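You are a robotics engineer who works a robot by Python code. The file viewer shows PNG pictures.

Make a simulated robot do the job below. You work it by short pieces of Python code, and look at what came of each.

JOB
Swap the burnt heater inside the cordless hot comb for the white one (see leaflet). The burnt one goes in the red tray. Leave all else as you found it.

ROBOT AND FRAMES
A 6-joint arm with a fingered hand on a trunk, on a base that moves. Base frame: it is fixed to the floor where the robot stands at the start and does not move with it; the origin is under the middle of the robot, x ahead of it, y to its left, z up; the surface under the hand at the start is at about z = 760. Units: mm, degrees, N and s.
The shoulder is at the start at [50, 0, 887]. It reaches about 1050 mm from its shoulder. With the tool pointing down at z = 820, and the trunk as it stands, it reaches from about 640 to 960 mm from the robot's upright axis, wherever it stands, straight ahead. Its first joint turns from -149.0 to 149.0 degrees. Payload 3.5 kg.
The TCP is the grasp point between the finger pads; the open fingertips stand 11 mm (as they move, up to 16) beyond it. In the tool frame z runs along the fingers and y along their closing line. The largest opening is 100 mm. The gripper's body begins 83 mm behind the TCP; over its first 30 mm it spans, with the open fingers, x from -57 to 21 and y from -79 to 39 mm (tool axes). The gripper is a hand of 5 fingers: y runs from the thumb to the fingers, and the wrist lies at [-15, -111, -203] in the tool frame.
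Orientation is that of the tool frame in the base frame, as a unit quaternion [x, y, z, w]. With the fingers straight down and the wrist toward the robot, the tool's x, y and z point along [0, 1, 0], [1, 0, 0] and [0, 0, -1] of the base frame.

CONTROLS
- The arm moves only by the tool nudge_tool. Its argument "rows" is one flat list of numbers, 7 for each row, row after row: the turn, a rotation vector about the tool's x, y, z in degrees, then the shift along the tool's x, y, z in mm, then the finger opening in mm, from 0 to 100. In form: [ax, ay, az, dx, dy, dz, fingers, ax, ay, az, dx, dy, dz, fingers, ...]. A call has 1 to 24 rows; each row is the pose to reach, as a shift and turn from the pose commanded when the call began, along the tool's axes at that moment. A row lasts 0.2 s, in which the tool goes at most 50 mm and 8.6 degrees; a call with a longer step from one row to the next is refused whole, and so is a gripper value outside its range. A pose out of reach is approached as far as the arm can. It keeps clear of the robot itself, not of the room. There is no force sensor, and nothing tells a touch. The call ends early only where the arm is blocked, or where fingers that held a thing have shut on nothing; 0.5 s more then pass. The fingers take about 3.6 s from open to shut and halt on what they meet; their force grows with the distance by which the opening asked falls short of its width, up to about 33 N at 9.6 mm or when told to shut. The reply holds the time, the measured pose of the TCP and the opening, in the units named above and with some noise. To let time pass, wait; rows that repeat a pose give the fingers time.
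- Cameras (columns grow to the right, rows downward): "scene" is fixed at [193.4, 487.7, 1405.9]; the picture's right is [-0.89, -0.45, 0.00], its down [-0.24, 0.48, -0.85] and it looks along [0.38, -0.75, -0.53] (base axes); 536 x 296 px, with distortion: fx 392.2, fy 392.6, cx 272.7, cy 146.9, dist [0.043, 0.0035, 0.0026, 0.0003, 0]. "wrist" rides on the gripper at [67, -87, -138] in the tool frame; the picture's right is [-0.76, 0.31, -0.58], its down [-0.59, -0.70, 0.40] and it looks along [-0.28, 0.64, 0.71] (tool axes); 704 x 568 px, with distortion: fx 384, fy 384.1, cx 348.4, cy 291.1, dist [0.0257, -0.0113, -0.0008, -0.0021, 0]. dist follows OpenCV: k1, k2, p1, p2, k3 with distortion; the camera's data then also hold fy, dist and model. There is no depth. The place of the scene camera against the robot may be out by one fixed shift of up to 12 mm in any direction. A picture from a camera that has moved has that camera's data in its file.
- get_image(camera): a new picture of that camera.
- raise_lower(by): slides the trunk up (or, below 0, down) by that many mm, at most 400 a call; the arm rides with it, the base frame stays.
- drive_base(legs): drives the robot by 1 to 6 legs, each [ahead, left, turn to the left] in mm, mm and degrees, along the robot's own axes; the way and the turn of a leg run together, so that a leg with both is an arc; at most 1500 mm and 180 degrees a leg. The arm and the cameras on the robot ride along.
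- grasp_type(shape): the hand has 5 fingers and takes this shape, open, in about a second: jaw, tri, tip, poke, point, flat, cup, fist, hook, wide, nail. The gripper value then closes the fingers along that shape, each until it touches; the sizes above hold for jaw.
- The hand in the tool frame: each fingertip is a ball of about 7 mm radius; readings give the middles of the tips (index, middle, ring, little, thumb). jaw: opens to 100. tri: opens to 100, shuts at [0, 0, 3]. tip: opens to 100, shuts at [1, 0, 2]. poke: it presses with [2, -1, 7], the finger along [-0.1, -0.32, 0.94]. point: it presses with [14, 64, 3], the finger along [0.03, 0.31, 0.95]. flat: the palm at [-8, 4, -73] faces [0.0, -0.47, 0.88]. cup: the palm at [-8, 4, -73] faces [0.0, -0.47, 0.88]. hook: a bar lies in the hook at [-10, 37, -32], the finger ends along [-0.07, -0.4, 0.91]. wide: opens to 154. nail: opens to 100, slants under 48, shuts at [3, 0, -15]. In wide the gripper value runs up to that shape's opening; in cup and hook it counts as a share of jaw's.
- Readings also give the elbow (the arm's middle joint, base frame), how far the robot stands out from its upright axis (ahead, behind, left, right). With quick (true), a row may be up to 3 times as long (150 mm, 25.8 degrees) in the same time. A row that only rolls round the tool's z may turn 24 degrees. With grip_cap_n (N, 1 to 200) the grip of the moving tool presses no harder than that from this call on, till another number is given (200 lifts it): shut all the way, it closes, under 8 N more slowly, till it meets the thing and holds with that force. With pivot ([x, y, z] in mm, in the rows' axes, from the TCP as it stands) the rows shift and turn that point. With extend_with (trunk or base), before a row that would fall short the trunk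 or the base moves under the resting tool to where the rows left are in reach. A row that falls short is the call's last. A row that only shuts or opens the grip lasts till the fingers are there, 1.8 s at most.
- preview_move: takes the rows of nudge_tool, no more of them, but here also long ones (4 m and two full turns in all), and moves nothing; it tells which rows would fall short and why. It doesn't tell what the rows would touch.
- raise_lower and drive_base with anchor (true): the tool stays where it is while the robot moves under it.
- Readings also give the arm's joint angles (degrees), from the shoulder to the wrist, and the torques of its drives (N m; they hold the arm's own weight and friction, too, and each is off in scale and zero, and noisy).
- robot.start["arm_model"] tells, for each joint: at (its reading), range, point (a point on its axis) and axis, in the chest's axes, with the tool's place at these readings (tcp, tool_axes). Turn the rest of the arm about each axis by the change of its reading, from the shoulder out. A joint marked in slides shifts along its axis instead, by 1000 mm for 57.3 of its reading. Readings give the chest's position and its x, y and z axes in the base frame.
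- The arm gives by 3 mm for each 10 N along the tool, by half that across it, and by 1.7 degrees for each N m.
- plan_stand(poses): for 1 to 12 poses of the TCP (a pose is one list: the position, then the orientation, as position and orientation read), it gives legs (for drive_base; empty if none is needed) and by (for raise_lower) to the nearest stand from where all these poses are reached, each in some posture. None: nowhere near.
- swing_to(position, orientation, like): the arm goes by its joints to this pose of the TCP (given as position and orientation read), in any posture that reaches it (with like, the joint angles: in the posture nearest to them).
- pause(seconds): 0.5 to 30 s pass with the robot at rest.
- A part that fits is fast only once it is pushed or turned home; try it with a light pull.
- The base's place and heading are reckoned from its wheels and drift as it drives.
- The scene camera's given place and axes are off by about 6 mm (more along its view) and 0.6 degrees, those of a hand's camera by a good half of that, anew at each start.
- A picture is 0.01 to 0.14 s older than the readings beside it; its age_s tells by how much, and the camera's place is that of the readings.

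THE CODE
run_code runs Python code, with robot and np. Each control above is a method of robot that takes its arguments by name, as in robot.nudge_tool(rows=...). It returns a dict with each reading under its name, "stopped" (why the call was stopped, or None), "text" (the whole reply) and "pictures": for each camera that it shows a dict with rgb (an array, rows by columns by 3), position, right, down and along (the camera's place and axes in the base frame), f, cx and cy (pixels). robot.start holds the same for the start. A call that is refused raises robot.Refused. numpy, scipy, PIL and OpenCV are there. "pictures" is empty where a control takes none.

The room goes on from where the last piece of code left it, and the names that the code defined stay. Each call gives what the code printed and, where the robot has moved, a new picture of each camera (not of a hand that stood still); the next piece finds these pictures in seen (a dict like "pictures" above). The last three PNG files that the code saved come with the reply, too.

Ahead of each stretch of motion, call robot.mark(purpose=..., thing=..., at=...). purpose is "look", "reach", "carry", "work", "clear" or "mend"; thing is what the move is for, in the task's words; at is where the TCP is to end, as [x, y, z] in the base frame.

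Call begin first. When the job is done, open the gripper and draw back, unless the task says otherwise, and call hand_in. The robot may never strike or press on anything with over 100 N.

Request:
begin()

```text
The code runs in /workdir/runs/start0.
t: 0.0
position: [669.6, -319.6, 1083.2]
orientation: [0.707, 0.707, 0.0, 0.0]
gripper_width: 99.9
shape: jaw
fingertips: [[6.1, 55.1, 0.2], [-11.2, 57.4, 3.8], [-28.1, 56.3, 0.2], [-43.3, 52.8, -19.8], [0.1, -58.1, 2.8]]
joint angles: [33.3, 123.2, 0.0, 14.2, 19.3, -90.9, -27.3]
joint torques: [-0.52, 15.09, -1.02, 12.52, 0.45, 0.93, 0.44]
elbow: [488.2, -287.9, 1228.7]
trunk travel left (down, up): [-382.0, 328.0]
robot x, y, heading: [5.7, 1.0, -0.2]
stands out: [741.0, 310.0, 310.0, 384.0]
chest position: [-1.2, -0.3, 885.9]
chest axes: [[1.0, 0.0, 0.0007], [0.0, 1.0, 0.0001], [-0.0007, -0.0001, 1.0]]
at 0 s; pictures: scene, wrist
```

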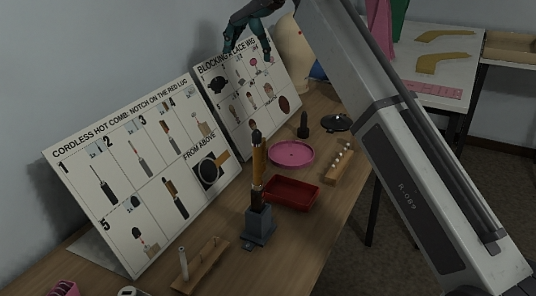

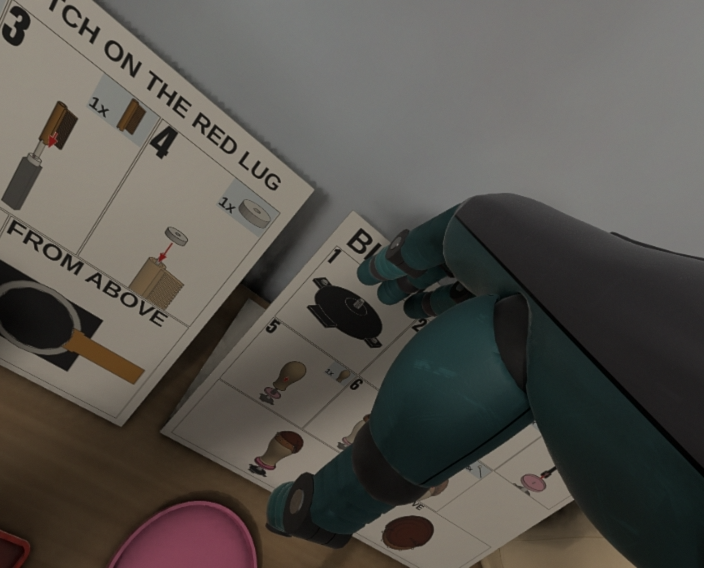

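```python
from PIL import Image
import cv2
print(robot.start.keys())
print(robot.start['arm_model'])
s=robot.get_image(camera='scene'); print(s['text'])
p=s['pictures']['scene']; print({k:v for k,v in p.items() if k!='rgb'})
def stack(cam,n=8):
    ims=[robot.get_image(camera=cam)['pictures'][cam] for i in range(n)]
    q=dict(ims[-1]); q['rgb']=np.mean([i['rgb'].astype(float) for i in ims],0)
    return q
S0=stack('scene',12)
def crop(p,box,sc,name,g=1.0,gamma=1.0):
    im=p['rgb'] if isinstance(p,dict) else p
    x0,y0,x1,y1=box
    a=(np.clip(im[y0:y1,x0:x1].astype(float)*g/255,0,1)**gamma*255).astype(np.float32)
    a=cv2.resize(a,None,fx=sc,fy=sc,interpolation=cv2.INTER_CUBIC)
    Image.fromarray(np.clip(a,0,255).astype(np.uint8)).save(name)
crop(S0,(30,60,260,290),5,'a.png',1.6)
crop(S0,(150,100,370,296),6,'b.png',1.8,0.8)
```

```text
dict_keys(['stopped', 'text', 't', 'position', 'orientation', 'gripper_width', 'shape', 'fingertips', 'joint angles', 'joint torques', 'elbow', 'trunk travel left (down, up)', 'robot x, y, heading', 'stands out', 'chest position', 'chest axes', 'pictures', 'arm_model'])
{'at': [33.28, 123.16, 0.0, 14.2, 19.28, -90.9, -27.35], 'range': [[-147.0, 147.0], [38.0, 138.0], [0.0, 0.0], [0.0, 19.0], [-164.0, 164.0], [-115.0, 115.0], [-172.0, 172.0]], 'point': [[50.5, 0.1, -129.7], [50.6, 0.1, 0.3], [302.7, -165.3, 197.0], [490.3, -288.3, 343.5], [490.3, -288.3, 343.5], [560.3, -334.2, 398.1], [599.4, -334.2, 346.2]], 'axis': [[-0.0007, -0.0001, -1.0], [-0.5487, -0.836, 0.0004], [0.0, 0.0, 0.0], [0.7003, -0.4593, 0.5466], [0.7003, -0.4593, 0.5466], [-0.3671, -0.8883, -0.2761], [0.6012, -0.0001, -0.7991]], 'slides': [False, False, False, True, False, False, False], 'tcp': [671.4, -319.3, 195.1], 'tool_axes': [[0.0, 1.0, -0.0001], [1.0, 0.0, -0.0007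], [-0.0007, -0.0001, -1.0]]}
taken
{'position': array([ 193.4,  487.7, 1405.9]), 'right': array([-0.8918, -0.4525,  0.    ]), 'down': array([-0.2415,  0.476 , -0.8457]), 'along': array([ 0.3827, -0.7541, -0.5337]), 'f': 392.2, 'cx': 272.7, 'cy': 146.9, 'fy': 392.6, 'dist': array([0.043 , 0.0035, 0.0026, 0.0003, 0.    ]), 'model': 'radial', 'age_s': 0.082}
at 0 s; pictures: a.png, b.png
```

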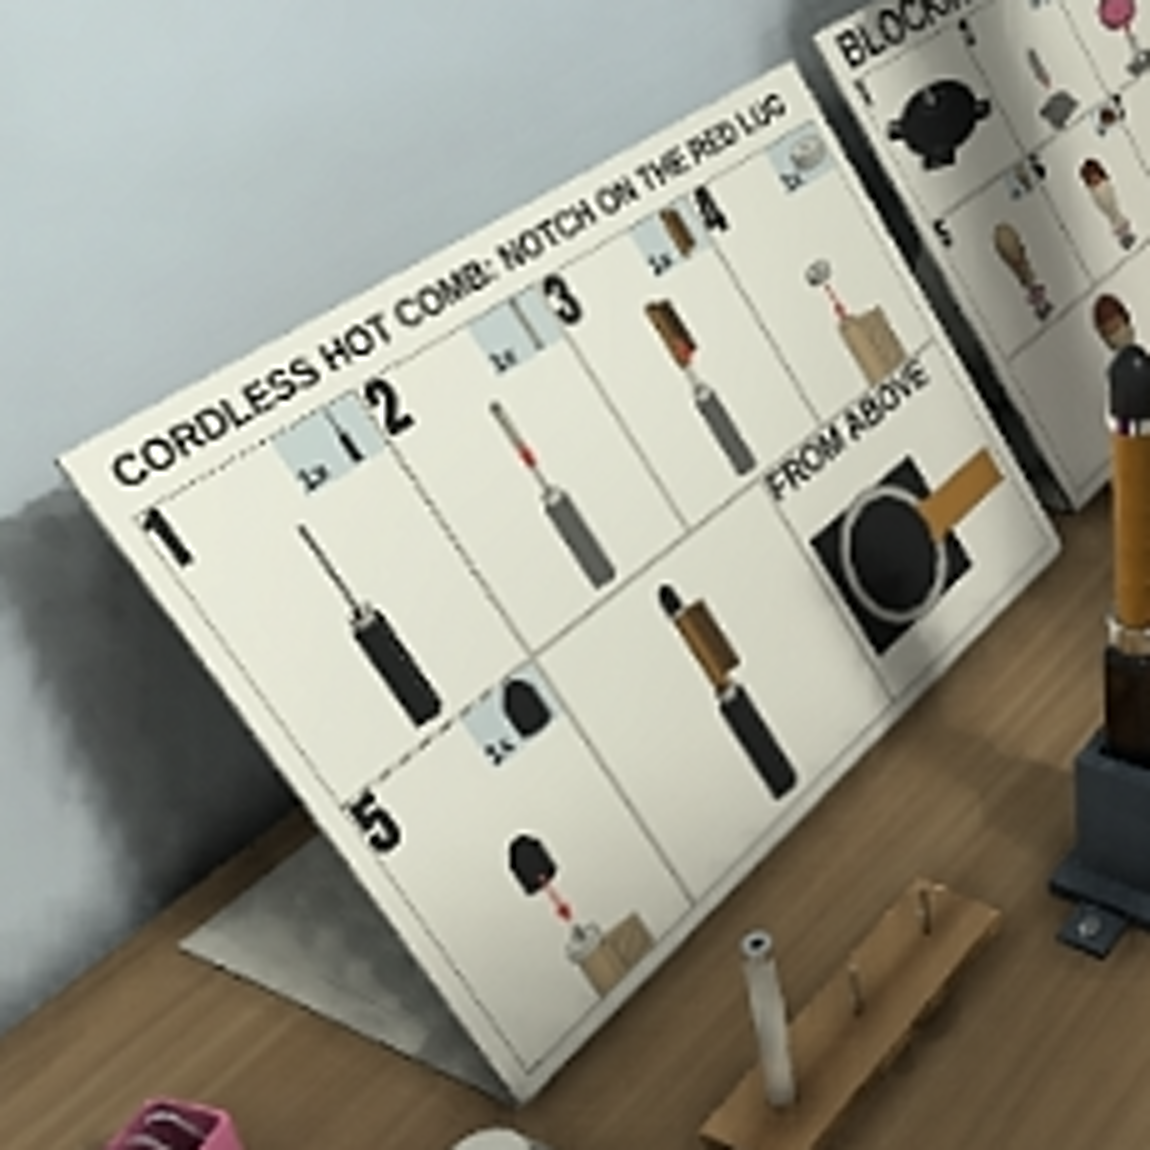

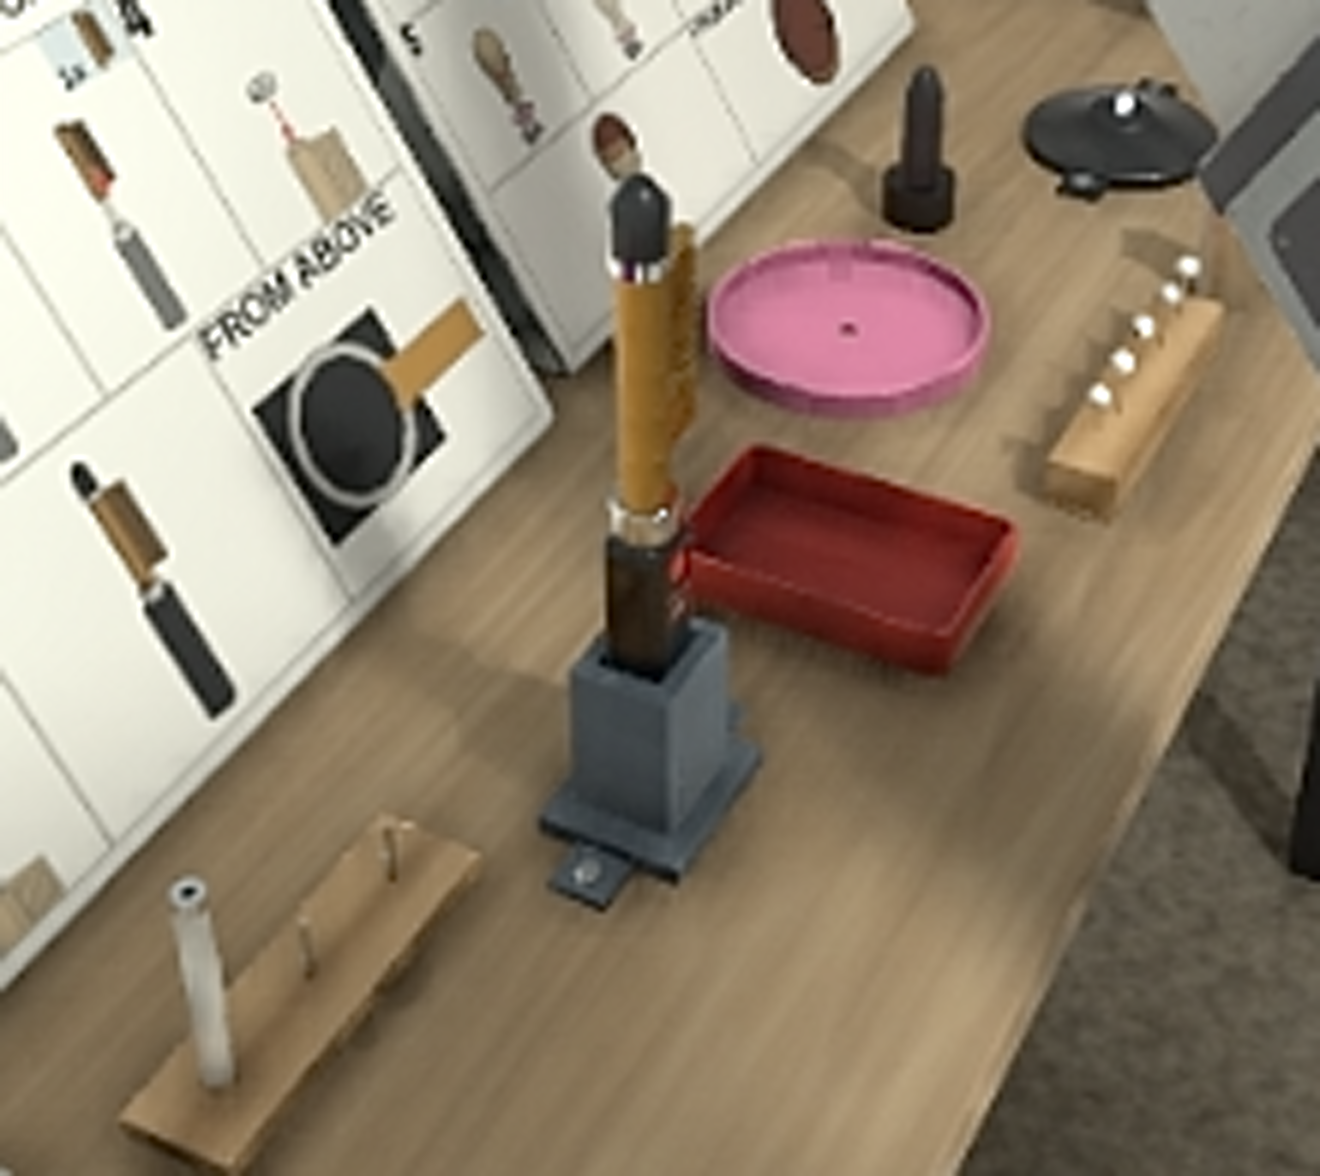

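```python
W0=stack('wrist',8)
print({k:v for k,v in W0.items() if k!='rgb'})
crop(W0,(0,0,330,440),3,'a.png',1.7)
crop(S0,(0,0,536,296),3,'b.png',1.7,0.8)
crop(S0,(235,120,285,260),10,'c.png',1.8,0.8)
def K(p): return np.array([[p['f'],0,p['cx']],[0,p.get('fy',p['f']),p['cy']],[0,0,1.]])
def ray(p,u,v):
    n=cv2.undistortPoints(np.array([[[u,v]]],float),K(p),np.array(p['dist'],float))[0,0]
    d=n[0]*np.array(p['right'])+n[1]*np.array(p['down'])+np.array(p['along'])
    return np.array(p['position'],float),d/np.linalg.norm(d)
def atz(p,u,v,z):
    o,d=ray(p,u,v); return o+d*(z-o[2])/d[2]
def proj(p,P):
    P=np.atleast_2d(np.array(P,float))-np.array(p['position'])
    C=np.stack([P@np.array(p['right']),P@np.array(p['down']),P@np.array(p['along'])],1)
    return cv2.projectPoints(C,np.zeros(3),np.zeros(3),K(p),np.array(p['dist'],float))[0][:,0]
def cb(x,y,box=(150,100),sc=6): return box[0]+(x+.5)/sc-.5, box[1]+(y+.5)/sc-.5
for n,(x,y,z) in dict(st1=(540,828,760),st2=(678,885,760),st3=(762,765,760),screw=(585,872,763),wh=(217,1083,772),p2=(310,977,772),p3=(392,880,772),tray1=(945,675,760),tr2=(757,447,785),tr3=(1018,522,785),tr4=(955,635,785),tr5=(685,555,785),bd1=(122,1120,772),bd2=(230,1165,772),bd3=(482,855,772),bd4=(385,815,772),e1=(960,1176,760),e2=(1320,440,760),l1=(550,420,760),l2=(0,990,760)).items():
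    print(n,atz(S0,*cb(x,y),z).round(1))
```

```text
{'position': array([ 582.5, -252.6, 1218.8]), 'right': array([ 0.3074, -0.757 ,  0.5766]), 'down': array([-0.7033, -0.5889, -0.3982]), 'along': array([ 0.6411, -0.283 , -0.7134]), 'f': 384.0, 'cx': 348.4, 'cy': 291.1, 'fy': 384.1, 'dist': array([ 0.0257, -0.0113, -0.0008, -0.0021,  0.    ]), 'model': 'radial', 'age_s': 0.083}
st1 [550.2 -50.3 760. ]
st2 [490.5 -48.7 760. ]
st3 [ 490.6 -117.8  760. ]
screw [522.5 -36.4 763. ]
wh [579.1 104.2 772. ]
p2 [578.   54.8 772. ]
p3 [577.8   5.4 772. ]
tray1 [ 447.2 -197.7  760. ]
tr2 [ 569.9 -272.1  785. ]
tr3 [ 446.9 -274.4  785. ]
tr4 [ 442.9 -194.8  785. ]
tr5 [ 562.7 -190.5  785. ]
bd1 [597.5 129.3 772. ]
bd2 [556.1 127.5 772. ]
bd3 [555.4 -19.4 772. ]
bd4 [598.3 -20.2 772. ]
e1 [352.   18.8 760. ]
e2 [ 354.7 -426.4  760. ]
l1 [ 681.5 -277.8  760. ]
l2 [678.   98.9 760. ]
at 0 s; pictures: a.png, b.png, c.png
```

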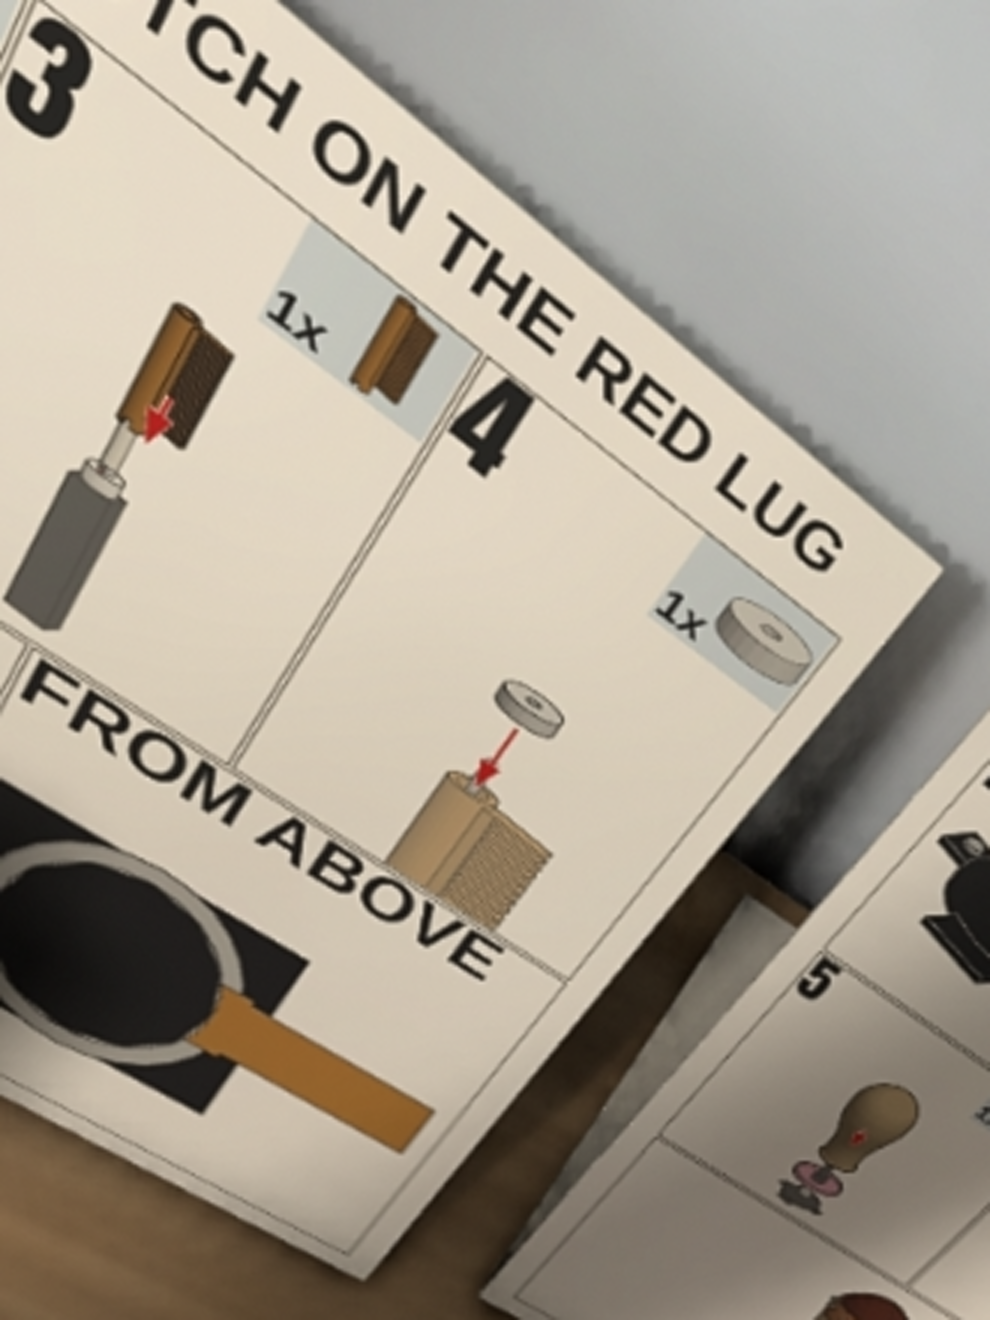

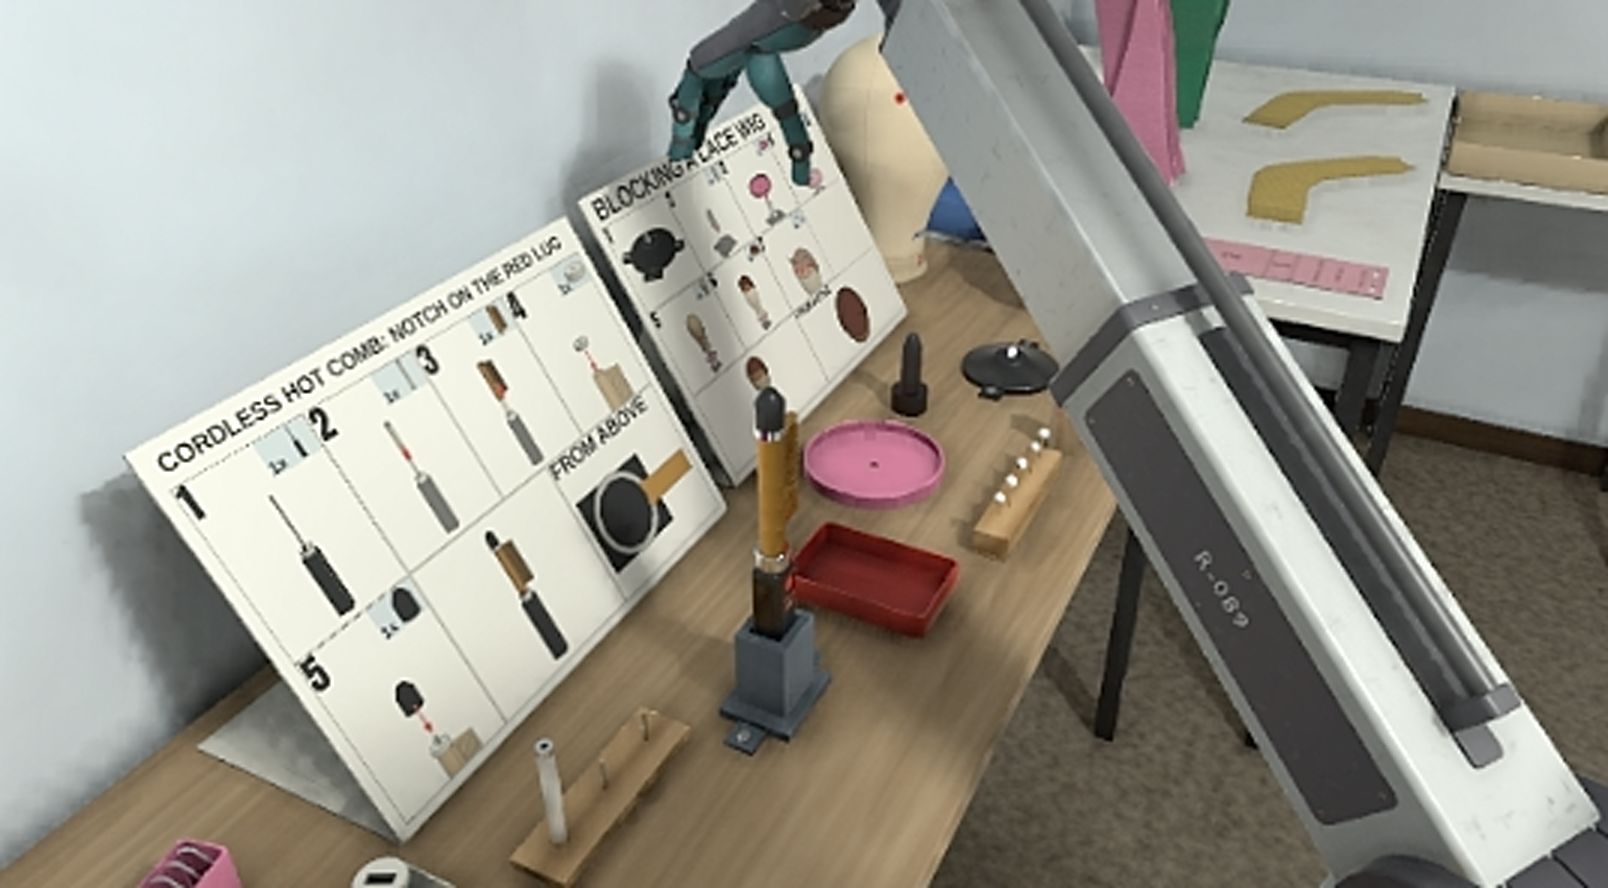

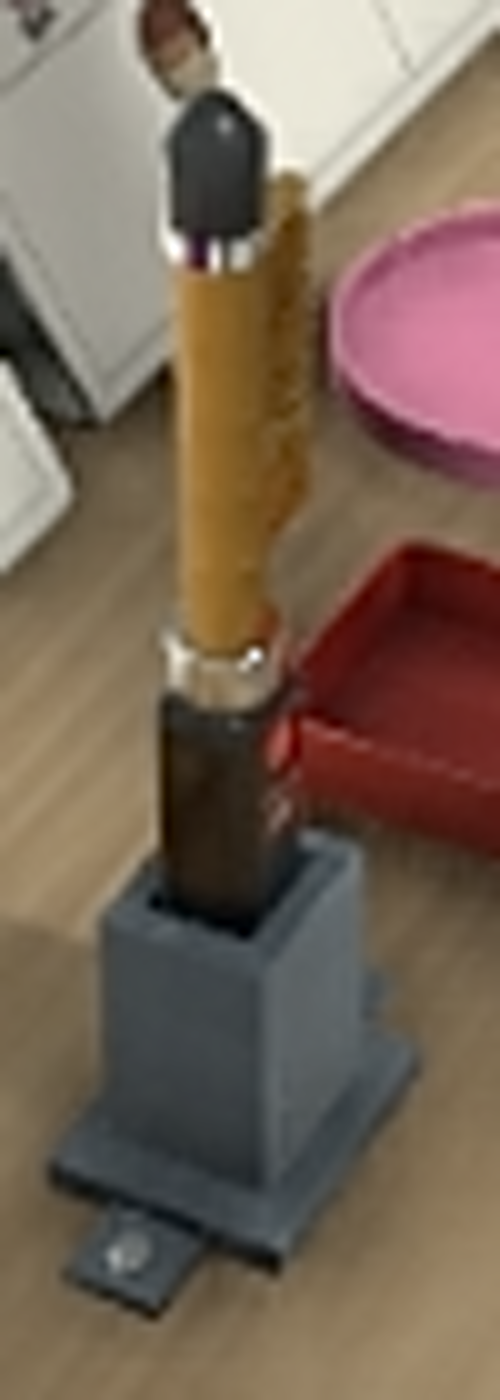

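```python
def atline(p,u,v,xy):
    o,d=ray(p,u,v); t=((np.array(xy)-o[:2])@d[:2])/(d[:2]@d[:2]); P=o+t*d
    return P
ax=(520.5,-83.5)
for n,(x,y) in dict(captop=(217,88),capL=(168,165),capR=(267,165),washL=(165,235),washR=(268,235),barL=(177,300),barR=(265,300),colL=(166,645),colR=(283,645),colbot=(224,690),teeth=(295,175),teethb=(300,505)).items():
    print(n,atline(S0,*cb(x,y,(235,120),10),ax).round(1))
for n,(x,y,xy) in dict(wtop=(188,890,(579,104)),wL=(170,892,(579,104)),wR=(207,890,(579,104)),p2=(303,917,(578,55)),p3=(388,828,(578,5))).items():
    print(n,atline(S0,*cb(x,y),xy).round(1))
print(atz(S0,*cb(292,175,(235,120),10),1000))
print(atz(S0,*cb(125,457,(0,0),3),980),atz(S0,*cb(567,217,(0,0),3),980))
print(atz(W0,314,190,980),atz(W0,122,426,760))
```

```text
captop [ 519.2  -84.3 1033.2]
capL [ 527.7  -79.2 1016.3]
capR [ 511.   -88.7 1015.8]
washL [ 528.6  -78.7 1000.4]
washR [511.  -88.7 999.7]
barL [527.  -79.7 985.1]
barR [511.8 -88.3 984.6]
colL [530.9 -77.3 899.3]
colR [509.6 -89.5 898.3]
colbot [520.7 -83.4 886.7]
teeth [ 506.2  -91.3 1013.5]
teethb [506.1 -91.3 934.4]
wtop [578.5 103.5 859.6]
wL [582.2 107.3 860.6]
wR [574.5  99.6 857.8]
p2 [577.6  54.7 801.1]
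p3 [577.7   4.7 797.1]
[ 517.43201881 -110.85470622 1000.        ]
[897.02488085 107.61955551 980.        ] [ 901.40571747 -367.44301291  980.        ]
[ 871.18663008 -274.63782893  980.        ] [ 666.60870674 -270.80971195  760.        ]
at 0 s; pictures: none, as the robot has not moved
```

```python
from scipy.spatial.transform import Rotation as Rot, Slerp
from scipy.optimize import least_squares
R0=np.array([[0,1,0],[1,0,0],[0,0,-1.]]).T
def Rz(a): return Rot.from_euler('z',a,degrees=True).as_matrix()
def Rt(yaw=0,tilt=0): return Rz(yaw)@R0@Rot.from_euler('y',tilt,degrees=True).as_matrix()
def Q(R): return list(Rot.from_matrix(R).as_quat())
print(Rt(60,-90).round(2))
poses=[[520,-84,1130]+Q(R0),[520,-84,975]+Q(R0),[578,104,850]+Q(R0),[578,104,1000]+Q(R0),[578,55,780]+Q(R0),[578,5,855]+Q(R0),[500,80,775]+Q(R0),[520,-84,955]+Q(Rt(60,-90)),[520,-84,1090]+Q(Rt(60,-90)),[505,-233,775]+Q(Rt(70))]
r=robot.plan_stand(poses=poses); print(r)
r=robot.plan_stand(poses=poses[:7]); print(r)
AM=robot.start['arm_model']
def fk(q,pts=False):
    R=np.eye(3); t=np.zeros(3); P=[]
    for i in range(7):
        a=np.array(AM['axis'][i]); p=np.array(AM['point'][i]); d=q[i]-AM['at'][i]
        P.append(R@p+t)
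        if np.linalg.norm(a)<.5: continue
        a=a/np.linalg.norm(a)
        if AM['slides'][i]: t=t+R@(a*d*1000/57.3)
        else:
            Ri=Rot.from_rotvec(a*np.radians(d)).as_matrix(); t=t+R@(p-Ri@p); R=R@Ri
    out=(R@np.array(AM['tcp'])+t, R@np.array(AM['tool_axes']).T)
    return out+(P,) if pts else out
def ik(P,R,chest,q0=None):
    q0=np.array(AM['at'] if q0 is None else q0,float)
    def f(q):
        p,r=fk(q); return np.r_[p+chest-P,200*Rot.from_matrix(r@R.T).as_rotvec(),q[2]]
    return least_squares(f,q0).x
for bx in (-200,-250):
    print(bx)
    for p in poses: print(p[:3],ik(np.array(p[:3]),Rot.from_quat(p[3:]).as_matrix(),np.array([bx,0,886])).round(1))
```

```text
[[-0.    0.5   0.87]
 [ 0.    0.87 -0.5 ]
 [-1.    0.   -0.  ]]
{'stopped': None, 'text': 'legs: None\nby: None', 'legs': None, 'by': None, 'pictures': {}}
{'stopped': None, 'text': 'legs: [[-150.0, 0.0, 0.0]]\nby: 100.0', 'legs': [[-150.0, 0.0, 0.0]], 'by': 100.0, 'pictures': {}}
-200
[520, -84, 1130] [ 10.1 128.3   0.   13.8   6.1 -91.7  -7.9]
[520, -84, 975] [ 10.1 117.3   0.    9.    6.1 -80.7  -9.1]
[578, 104, 850] [ -8.2 105.   -0.    9.4  -5.3 -68.4   8.5]
[578, 104, 1000] [ -8.2 117.   -0.   12.5  -5.  -80.3   7.4]
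[578, 55, 780] [ -3.7  98.9  -0.    8.3  -2.5 -62.    4.2]
[578, 5, 855] [  0.9 105.6   0.    9.1   0.6 -68.6  -1. ]
[500, 80, 775] [ -6.9  99.6  -0.    4.   -4.6 -62.9   7.6]
[520, -84, 955] [  10.2  100.7    0.    -1.6   59.2  -20.1 -147.6]
[520, -84, 1090] [  10.2  116.2   -0.     0.9   35.1  -31.  -121.1]
[505, -233, 775] [  28.5   97.3   -0.    13.9   37.3 -100.9  -92.4]
-250
[520, -84, 1130] [  9.3 126.    0.   16.1   5.6 -89.3  -7.5]
[520, -84, 975] [  9.3 115.4   0.   11.6   5.7 -78.7  -8.5]
[578, 104, 850] [ -7.6 104.    0.   12.2  -5.  -67.3   8. ]
[578, 104, 1000] [ -7.6 115.3   0.   15.1  -4.7 -78.5   7. ]
[578, 55, 780] [ -3.4  98.3  -0.   11.1  -2.4 -61.3   3.9]
[578, 5, 855] [  0.9 104.5   0.   11.9   0.6 -67.5  -0.9]
[500, 80, 775] [ -6.3  98.8   0.    6.8  -4.3 -62.    7.1]
[520, -84, 955] [   9.2   99.6    0.     1.2   60.1  -18.7 -148.8]
[520, -84, 1090] [   9.2  113.9    0.     3.5   35.7  -28.6 -122.2]
[505, -233, 775] [ 26.7  96.9   0.   16.5  37.3 -99.5 -91.2]
at 0 s; pictures: scene, wrist
```

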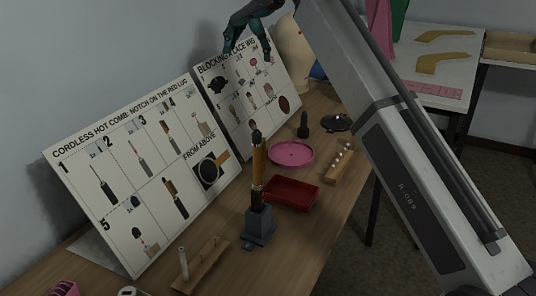

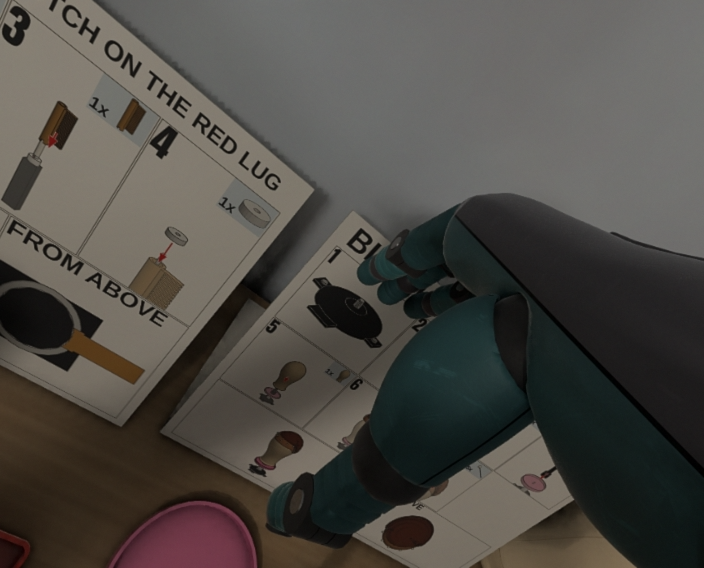

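```python
def ps(ps_):
    r=robot.plan_stand(poses=ps_); return r['legs'],r['by']
for p in poses[7:]: print(p[:3],ps([p]))
for yaw,tilt in [(60,-90),(30,-90),(90,-90),(60,-70),(-53,90),(-30,90),(-90,90),(0,90),(0,-90),(0,60),(0,-60)]:
    print(yaw,tilt,ps([[520,-84,955]+Q(Rt(yaw,tilt)),[520,-84,1090]+Q(Rt(yaw,tilt))]),ik(np.array([520,-84,955]),Rt(yaw,tilt),np.array([-230,0,886]),[9,115,0,11,5,-78,-8]).round(1))
for yaw in (45,55,65,90,-55,-90): print(yaw,ps([[505,-233,775]+Q(Rt(yaw))]),ps(poses[:7]+[[505,-233,775]+Q(Rt(yaw))]))
print(ps([[380,0,900]+Q(R0),[380,0,1100]+Q(R0),[380,0,780]+Q(R0)]))
```

```text
[520, -84, 955] ([[-225.0, 75.0, 0.0]], 0.0)
[520, -84, 1090] ([[-150.0, 0.0, 0.0]], -100.0)
[505, -233, 775] ([], 100.0)
60 -90 ([[-225.0, 75.0, 0.0]], 0.0) [ 9.600e+00  1.000e+02 -0.000e+00  1.000e-01  5.980e+01 -1.930e+01
 -1.483e+02]
30 -90 ([[-225.0, 0.0, 0.0]], 0.0) [ -4.1  99.5   0.    1.7 -72.2 -28.6 -20.1]
90 -90 ([[-150.0, 75.0, 0.0]], 0.0) [  21.5   98.9   -0.     3.4   84.6  -58.9 -169.6]
60 -70 ([[-150.0, 0.0, 0.0]], -100.0) [  10.3  107.3    0.     1.9   30.6  -38.  -108. ]
-53 90 ([[-225.0, 0.0, 0.0]], 0.0) [ 14.   96.4   0.    0.4  66.2 -15.4  24.6]
-30 90 ([[-75.0, 150.0, 0.0]], 0.0) [ 22.2  95.7  -0.    3.7  84.4 -45.4   8. ]
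-90 90 ([[-225.0, 0.0, 0.0]], 0.0) [-3.1 96.2 -0.   1.1 97.3 40.5 -9.5]
0 90 ([], -100.0) [ 26.   94.7   0.   10.1  89.1 -79.1   4.8]
0 -90 ([[-75.0, -75.0, 0.0]], 0.0) [-11.4  98.    0.    7.2 -86.2 -64.7  -8.8]
0 60 ([], -100.0) [ 24.5 103.7  -0.   10.6  62.9 -80.8   0.2]
0 -60 ([[-75.0, -75.0, 0.0]], 0.0) [ -8.1 107.2   0.    8.1 -55.6 -69.  -11.6]
45 ([], 100.0) ([[-150.0, 0.0, 0.0]], 100.0)
55 ([], 100.0) ([[-150.0, 0.0, 0.0]], 100.0)
65 ([], 100.0) ([[-150.0, -75.0, 0.0]], 100.0)
90 ([], 100.0) ([[-150.0, -150.0, 0.0]], 100.0)
-55 ([[-75.0, 0.0, 0.0]], 0.0) ([[-150.0, 0.0, 0.0]], 100.0)
-90 ([], -100.0) ([[-150.0, 0.0, 0.0]], 100.0)
([[-225.0, 150.0, 0.0]], 0.0)
at 0 s; pictures: scene, wrist
```

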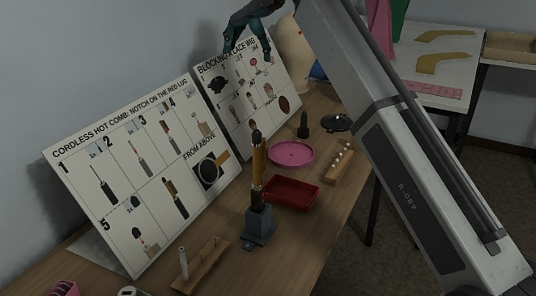

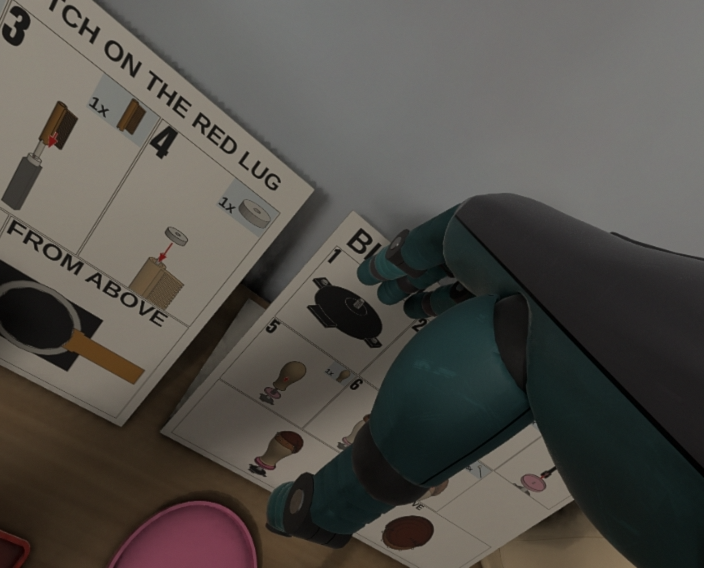

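```python
np.set_printoptions(suppress=True,precision=2,linewidth=160)
robot.mark(purpose='reach',thing='cap of the hot comb',at=[445,-320,1083])
r=robot.drive_base(legs=[[-225,0,0]]); print(r['text'])
r=robot.grasp_type(shape='tri'); print(r['text'])
for i in range(5):
    g=robot.get_image(camera='wrist'); w=g['pictures']['wrist']; print(g.keys(),w['position'],np.array(w['along'])*100)
```

```text
t: 1.9
position: [448.7, -318.1, 1082.9]
orientation: [0.707, 0.707, 0.001, 0.001]
gripper_width: 99.9
shape: jaw
fingertips: [[6.1, 55.1, 0.2], [-11.2, 57.4, 3.8], [-28.1, 56.3, 0.2], [-43.3, 52.8, -19.8], [0.1, -58.1, 2.8]]
joint angles: [33.3, 123.2, 0.0, 14.2, 19.3, -90.9, -27.4]
joint torques: [-0.39, 15.13, -0.97, 12.28, 0.4, 0.9, 0.44]
elbow: [268.5, -287.3, 1229.8]
trunk travel left (down, up): [-382.0, 328.0]
robot x, y, heading: [-220.2, 1.2, 0.2]
stands out: [740.0, 323.0, 310.0, 384.0]
chest position: [-223.1, 0.3, 886.4]
chest axes: [[1.0, -0.0001, 0.0009], [0.0001, 1.0, 0.0001], [-0.0009, -0.0001, 1.0]]
t: 2.8
position: [449.3, -319.2, 1082.8]
orientation: [0.707, 0.707, 0.001, 0.001]
gripper_width: 99.9
shape: tri
fingertips: [[8.0, 54.4, 0.1], [-9.0, 56.9, 4.2], [-23.4, -16.3, -36.8], [-35.0, -14.2, -40.4], [0.1, -58.1, 2.8]]
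joint angles: [33.3, 123.2, 0.0, 14.2, 19.3, -90.9, -27.4]
joint torques: [-0.49, 15.11, -0.92, 12.43, 0.42, 0.88, 0.42]
elbow: [268.5, -287.3, 1229.8]
trunk travel left (down, up): [-382.0, 328.0]
robot x, y, heading: [-219.7, 1.2, 0.2]
stands out: [741.0, 323.0, 310.0, 384.0]
chest position: [-221.8, -0.5, 886.2]
chest axes: [[1.0, -0.0001, 0.0007], [0.0001, 1.0, 0.0001], [-0.0007, -0.0001, 1.0]]
dict_keys(['stopped', 'text', 'taken', 'pictures']) [ 361.9 -252.  1219.7] [ 64.23 -28.34 -71.22]
dict_keys(['stopped', 'text', 'taken', 'pictures']) [ 361.9 -252.  1219.7] [ 64.23 -28.34 -71.22]
dict_keys(['stopped', 'text', 'taken', 'pictures']) [ 361.9 -252.  1219.7] [ 64.23 -28.34 -71.22]
dict_keys(['stopped', 'text', 'taken', 'pictures']) [ 361.9 -252.  1219.7] [ 64.23 -28.34 -71.22]
dict_keys(['stopped', 'text', 'taken', 'pictures']) [ 361.9 -252.  1219.7] [ 64.23 -28.34 -71.22]
at 3 s; pictures: scene, wrist
```

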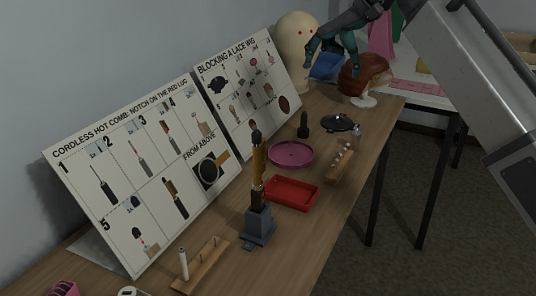

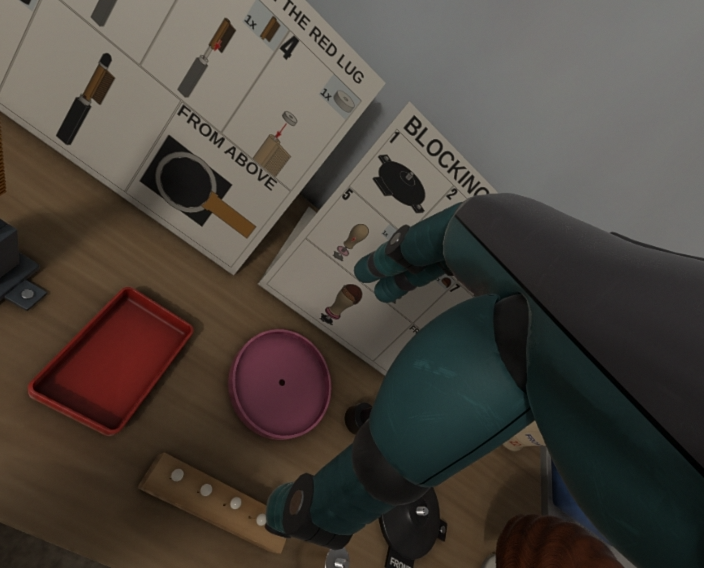

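```python
W1=stack('wrist',6); S1=stack('scene',16)
cmd={'p':np.array([449.,-318.9,1082.9]),'R':R0.copy(),'g':100.}
LOG=[]
W1['cmd']=(cmd['p'].copy(),cmd['R'].copy())
def rows_for(path):
    rows=[]
    for p,R,g in path:
        rows+=list(np.degrees(Rot.from_matrix(cmd['R'].T@R).as_rotvec()))+list(cmd['R'].T@(np.array(p)-cmd['p']))+[g]
    return [float(x) for x in rows]
def seg(p0,Ra,p1,Rb,g,step=30,ang=7,n=None,ease=True):
    p0=np.array(p0,float);p1=np.array(p1,float)
    rv=Rot.from_matrix(Ra.T@Rb).as_rotvec()
    if n is None: n=int(max(1,np.ceil(np.linalg.norm(p1-p0)/step-1e-6),np.ceil(np.degrees(np.linalg.norm(rv))/ang*(1.1 if ease else 1))))
    out=[]
    for i in range(1,n+1):
        s=i/n
        if ease: s=0.5*s+0.5*(3*s*s-2*s**3)
        out.append((p0+(p1-p0)*s,Ra@Rot.from_rotvec(rv*s).as_matrix(),g))
    return out
def run(path,show=True,**kw):
    global last
    for k in range(0,len(path),24):
        part=path[k:k+24]
        r=robot.nudge_tool(rows=rows_for(part),**kw); last=r
        cmd['p'],cmd['R'],cmd['g']=np.array(part[-1][0],float),part[-1][1],part[-1][2]
        LOG.append((cmd['p'].copy(),cmd['R'].copy(),{k:v for k,v in r.items() if k not in('pictures','text')}))
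        if r['stopped']:
            print('STOPPED',r['text']); return r
    if show:
        e=np.degrees(Rot.from_matrix(Rot.from_quat(r['orientation']).as_matrix()@cmd['R'].T).as_rotvec())
        print('t',r['t'],'cmd',cmd['p'],'meas',r['position'],'rot err',e,'w',r['gripper_width'])
        print(' tips',[list(r['fingertips'][i]) for i in (0,1,4)] if not isinstance(r['fingertips'],np.ndarray) else r['fingertips'][[0,1,4]].tolist(),'tq',r['joint torques'],'q',r['joint angles'],'chest',r['chest position'])
    return r
def go(*wps,step=30,**kw):
    p,R,g=cmd['p'],cmd['R'],cmd['g']; path=[]
    for w in wps:
        p1=np.array(w.get('p',p+np.array(w.get('d',[0,0,0]))),float); R1=w.get('R',R); g=w.get('g',g)
        path+=seg(p,R,p1,R1,g,w.get('step',step),n=w.get('n'),ease=w.get('ease',True)); p,R=p1,R1
    return run(path,**kw)
def snap(n=6):
    w=stack('wrist',n); w['cmd']=(cmd['p'].copy(),cmd['R'].copy()); w['r']=LOG[-1][2]; return w
robot.mark(purpose='reach',thing='cap of the hot comb',at=[520,-84,1070])
go(dict(p=[520,-84,1070],g=50))
W2=snap(); S2=stack('scene',12)
crop(W2,(0,0,704,568),2,'a.png',1.8,0.8)
crop(W2,(170,310,370,510),6,'b.png',2,0.8)
```

```text
t 5.1 cmd [ 520.  -84. 1070.] meas [520.2, -83.8, 1069.8] rot err [-0.16  0.    0.  ] w 51.5
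 tips [[8.3, 31.8, 4.3], [-8.9, 29.6, 3.3], [0.4, -29.5, 3.4]] tq [-0.77, 14.24, -1.04, 12.58, 0.27, 1.09, 0.48] q [9.7, 123.3, 0.0, 12.8, 5.7, -86.7, -8.1] chest [-221.8, -0.1, 886.2]
at 5 s; pictures: scene, wrist, a.png, b.png
```

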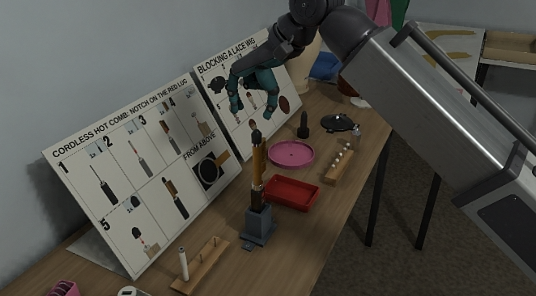

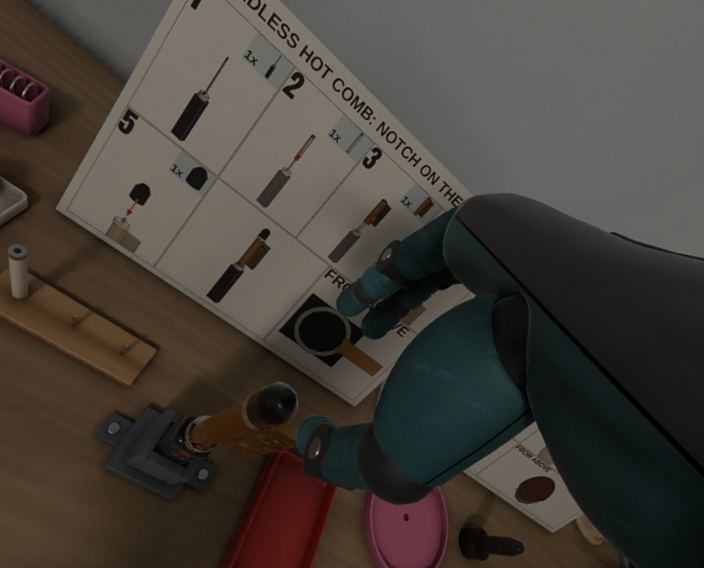

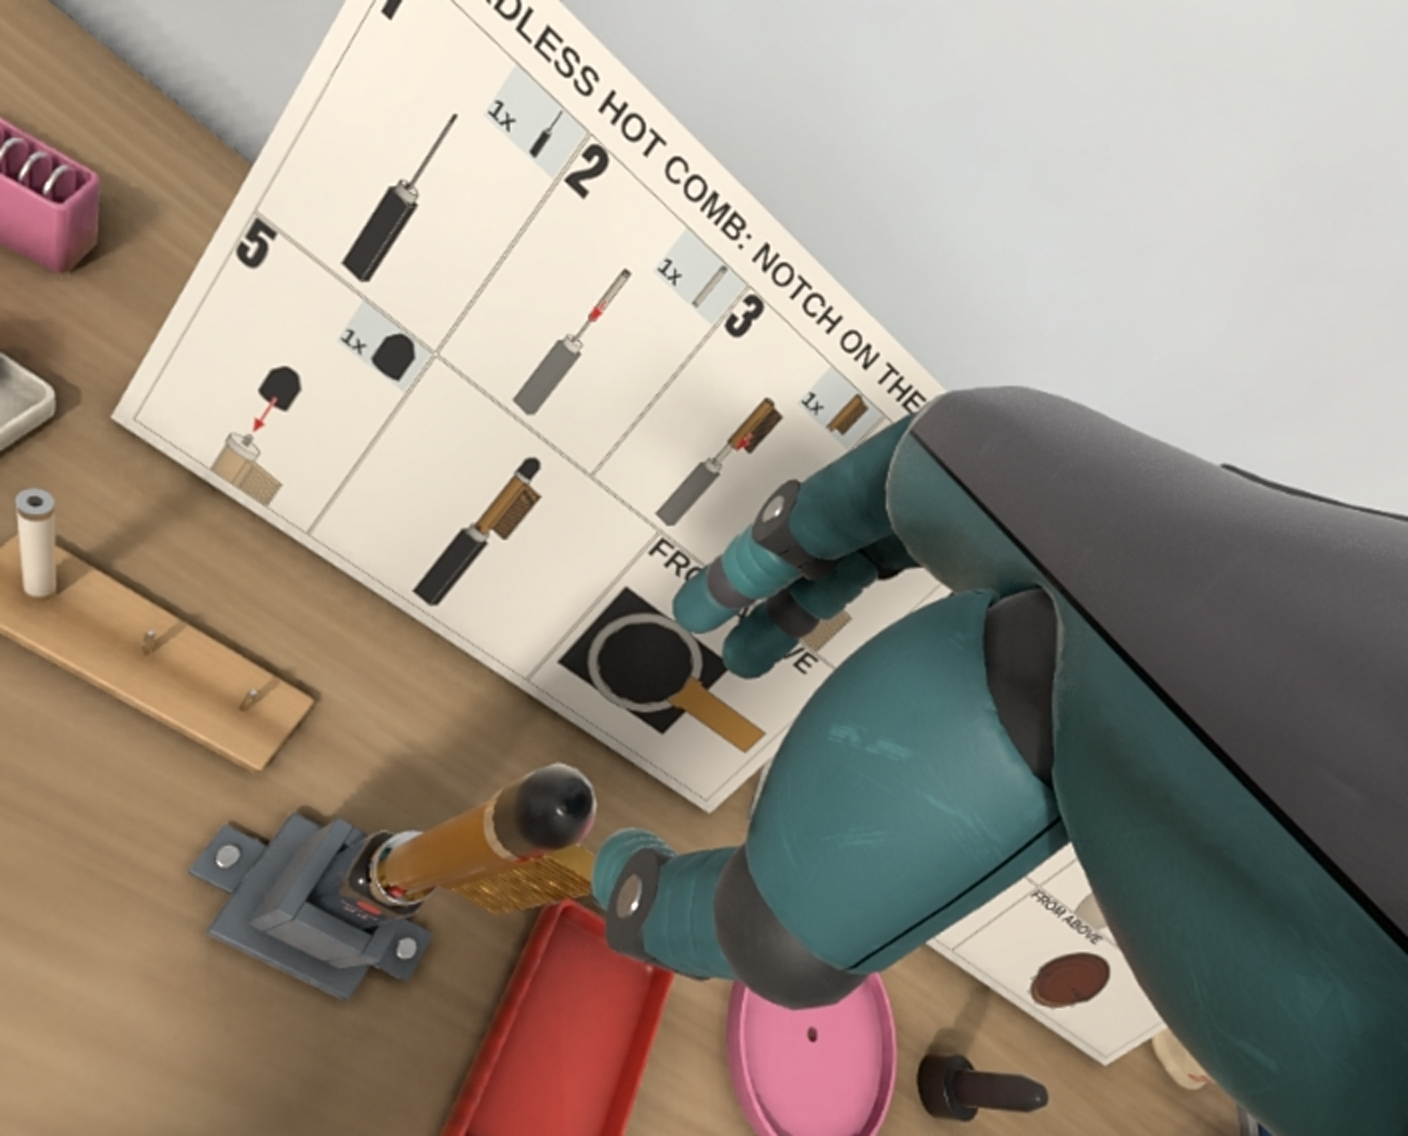

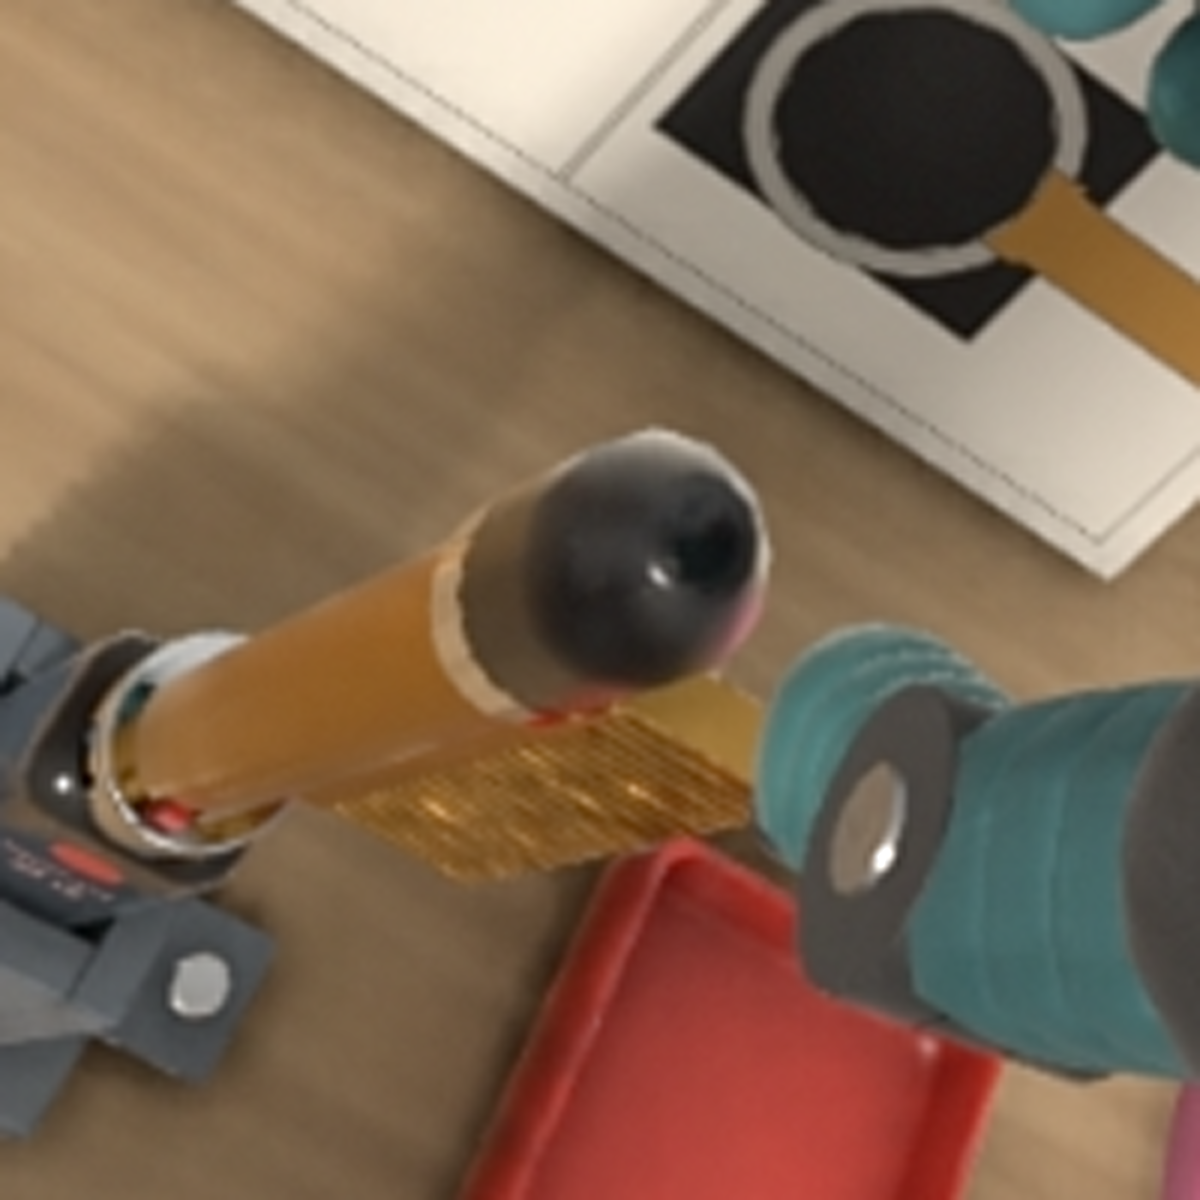

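```python
from PIL import ImageDraw
def circ(c,r,n=48,R=np.eye(3)):
    a=np.linspace(0,2*np.pi,n+1); return np.array(c)+r*np.stack([np.cos(a),np.sin(a),0*a],1)@R.T
def sph(p,c,r):
    d=np.array(c)-p['position']; d/=np.linalg.norm(d); u=np.cross(d,[0,0,1]);u/=np.linalg.norm(u); v=np.cross(d,u)
    return circ(c,r,R=np.stack([u,v,d],1))
def over(p,box,sc,name,curves=[],g=2,gamma=.8,grid=0,px=[]):
    crop(p,box,sc,name,g,gamma); im=Image.open(name); d=ImageDraw.Draw(im)
    cols=['lime','cyan','yellow','magenta','red']
    for i,c in enumerate(curves):
        uv=(proj(p,c)-box[:2]+.5)*sc-.5
        if len(uv)==1: x,y=uv[0]; d.line([x-5,y,x+5,y],fill=cols[i%5]); d.line([x,y-5,x,y+5],fill=cols[i%5])
        else: d.line([tuple(x) for x in uv],fill=cols[i%5],width=1)
    for q in px:
        x,y=(np.array(q)-box[:2]+.5)*sc-.5; d.ellipse([x-1.5,y-1.5,x+1.5,y+1.5],fill='red')
    if grid:
        for u in range(-(-box[0]//grid)*grid,box[2],grid):
            x=(u-box[0]+.5)*sc-.5; d.line([x,0,x,8],fill='yellow'); d.text((x+2,8),str(u),fill='yellow')
        for v in range(-(-box[1]//grid)*grid,box[3],grid):
            y=(v-box[1]+.5)*sc-.5; d.line([0,y,8,y],fill='yellow'); d.text((10,y-4),str(v),fill='yellow')
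    im.save(name)
def tips(r=None):
    r=r or last
    return np.array(r['position'])+np.array(r['fingertips'])@Rot.from_quat(r['orientation']).as_matrix().T
T=tips()
over(W2,(230,260,430,470),6,'a.png',[sph(W2,T[i],7) for i in (0,1,4)]+[circ([520,-84,1000],10),sph(W2,[520,-84,1020],10)])
over(S2,(215,70,295,170),12,'b.png',[sph(S2,T[i],7) for i in (0,1,4)]+[circ([520,-84,1000],10),sph(S2,[520,-84,1020],10)])
crop(W2,(90,40,340,310),5,'c.png',1.9)
def tri(obs):
    A=np.zeros((3,3));b=np.zeros(3); L=[]
    for p,u,v in obs:
        o,d=ray(p,u,v); M=np.eye(3)-np.outer(d,d); A+=M;b+=M@o; L.append((M,o))
    P=np.linalg.solve(A,b); return P,np.array([np.linalg.norm(M@(P-o)) for M,o in L])
print('dish hole',tri([(W1,282,382),(W2,405.7,517)]),tri([(W2,405.7,517),(S0,*cb(849,328))]))
print('screw',tri([(W1,27,293.5),(W2,203,473.7)]))
print('screw2',tri([(W2,113.5,428),(S0,*cb(585,872))]),atz(W2,113.5,428,765),atz(S0,*cb(585,872),765))
print('leaf corner',tri([(W1,235,274),(W2,354.3,406.3),(W0,122,426.5)]))
```

```text
dish hole (array([ 573.98, -398.26,  765.  ]), array([0.49, 0.49])) (array([ 568.76, -375.73,  788.4 ]), array([3.36, 3.36]))
screw (array([ 507.87, -125.3 ,  770.67]), array([0.19, 0.19]))
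screw2 (array([511.27, -27.37, 775.68]), array([4.78, 4.78])) [508.66 -29.54 765.  ] [521.44 -34.77 765.  ]
leaf corner (array([ 665.4 , -270.08,  767.59]), array([1.49, 1.24, 0.9 ]))
at 5 s; pictures: a.png, b.png, c.png
```

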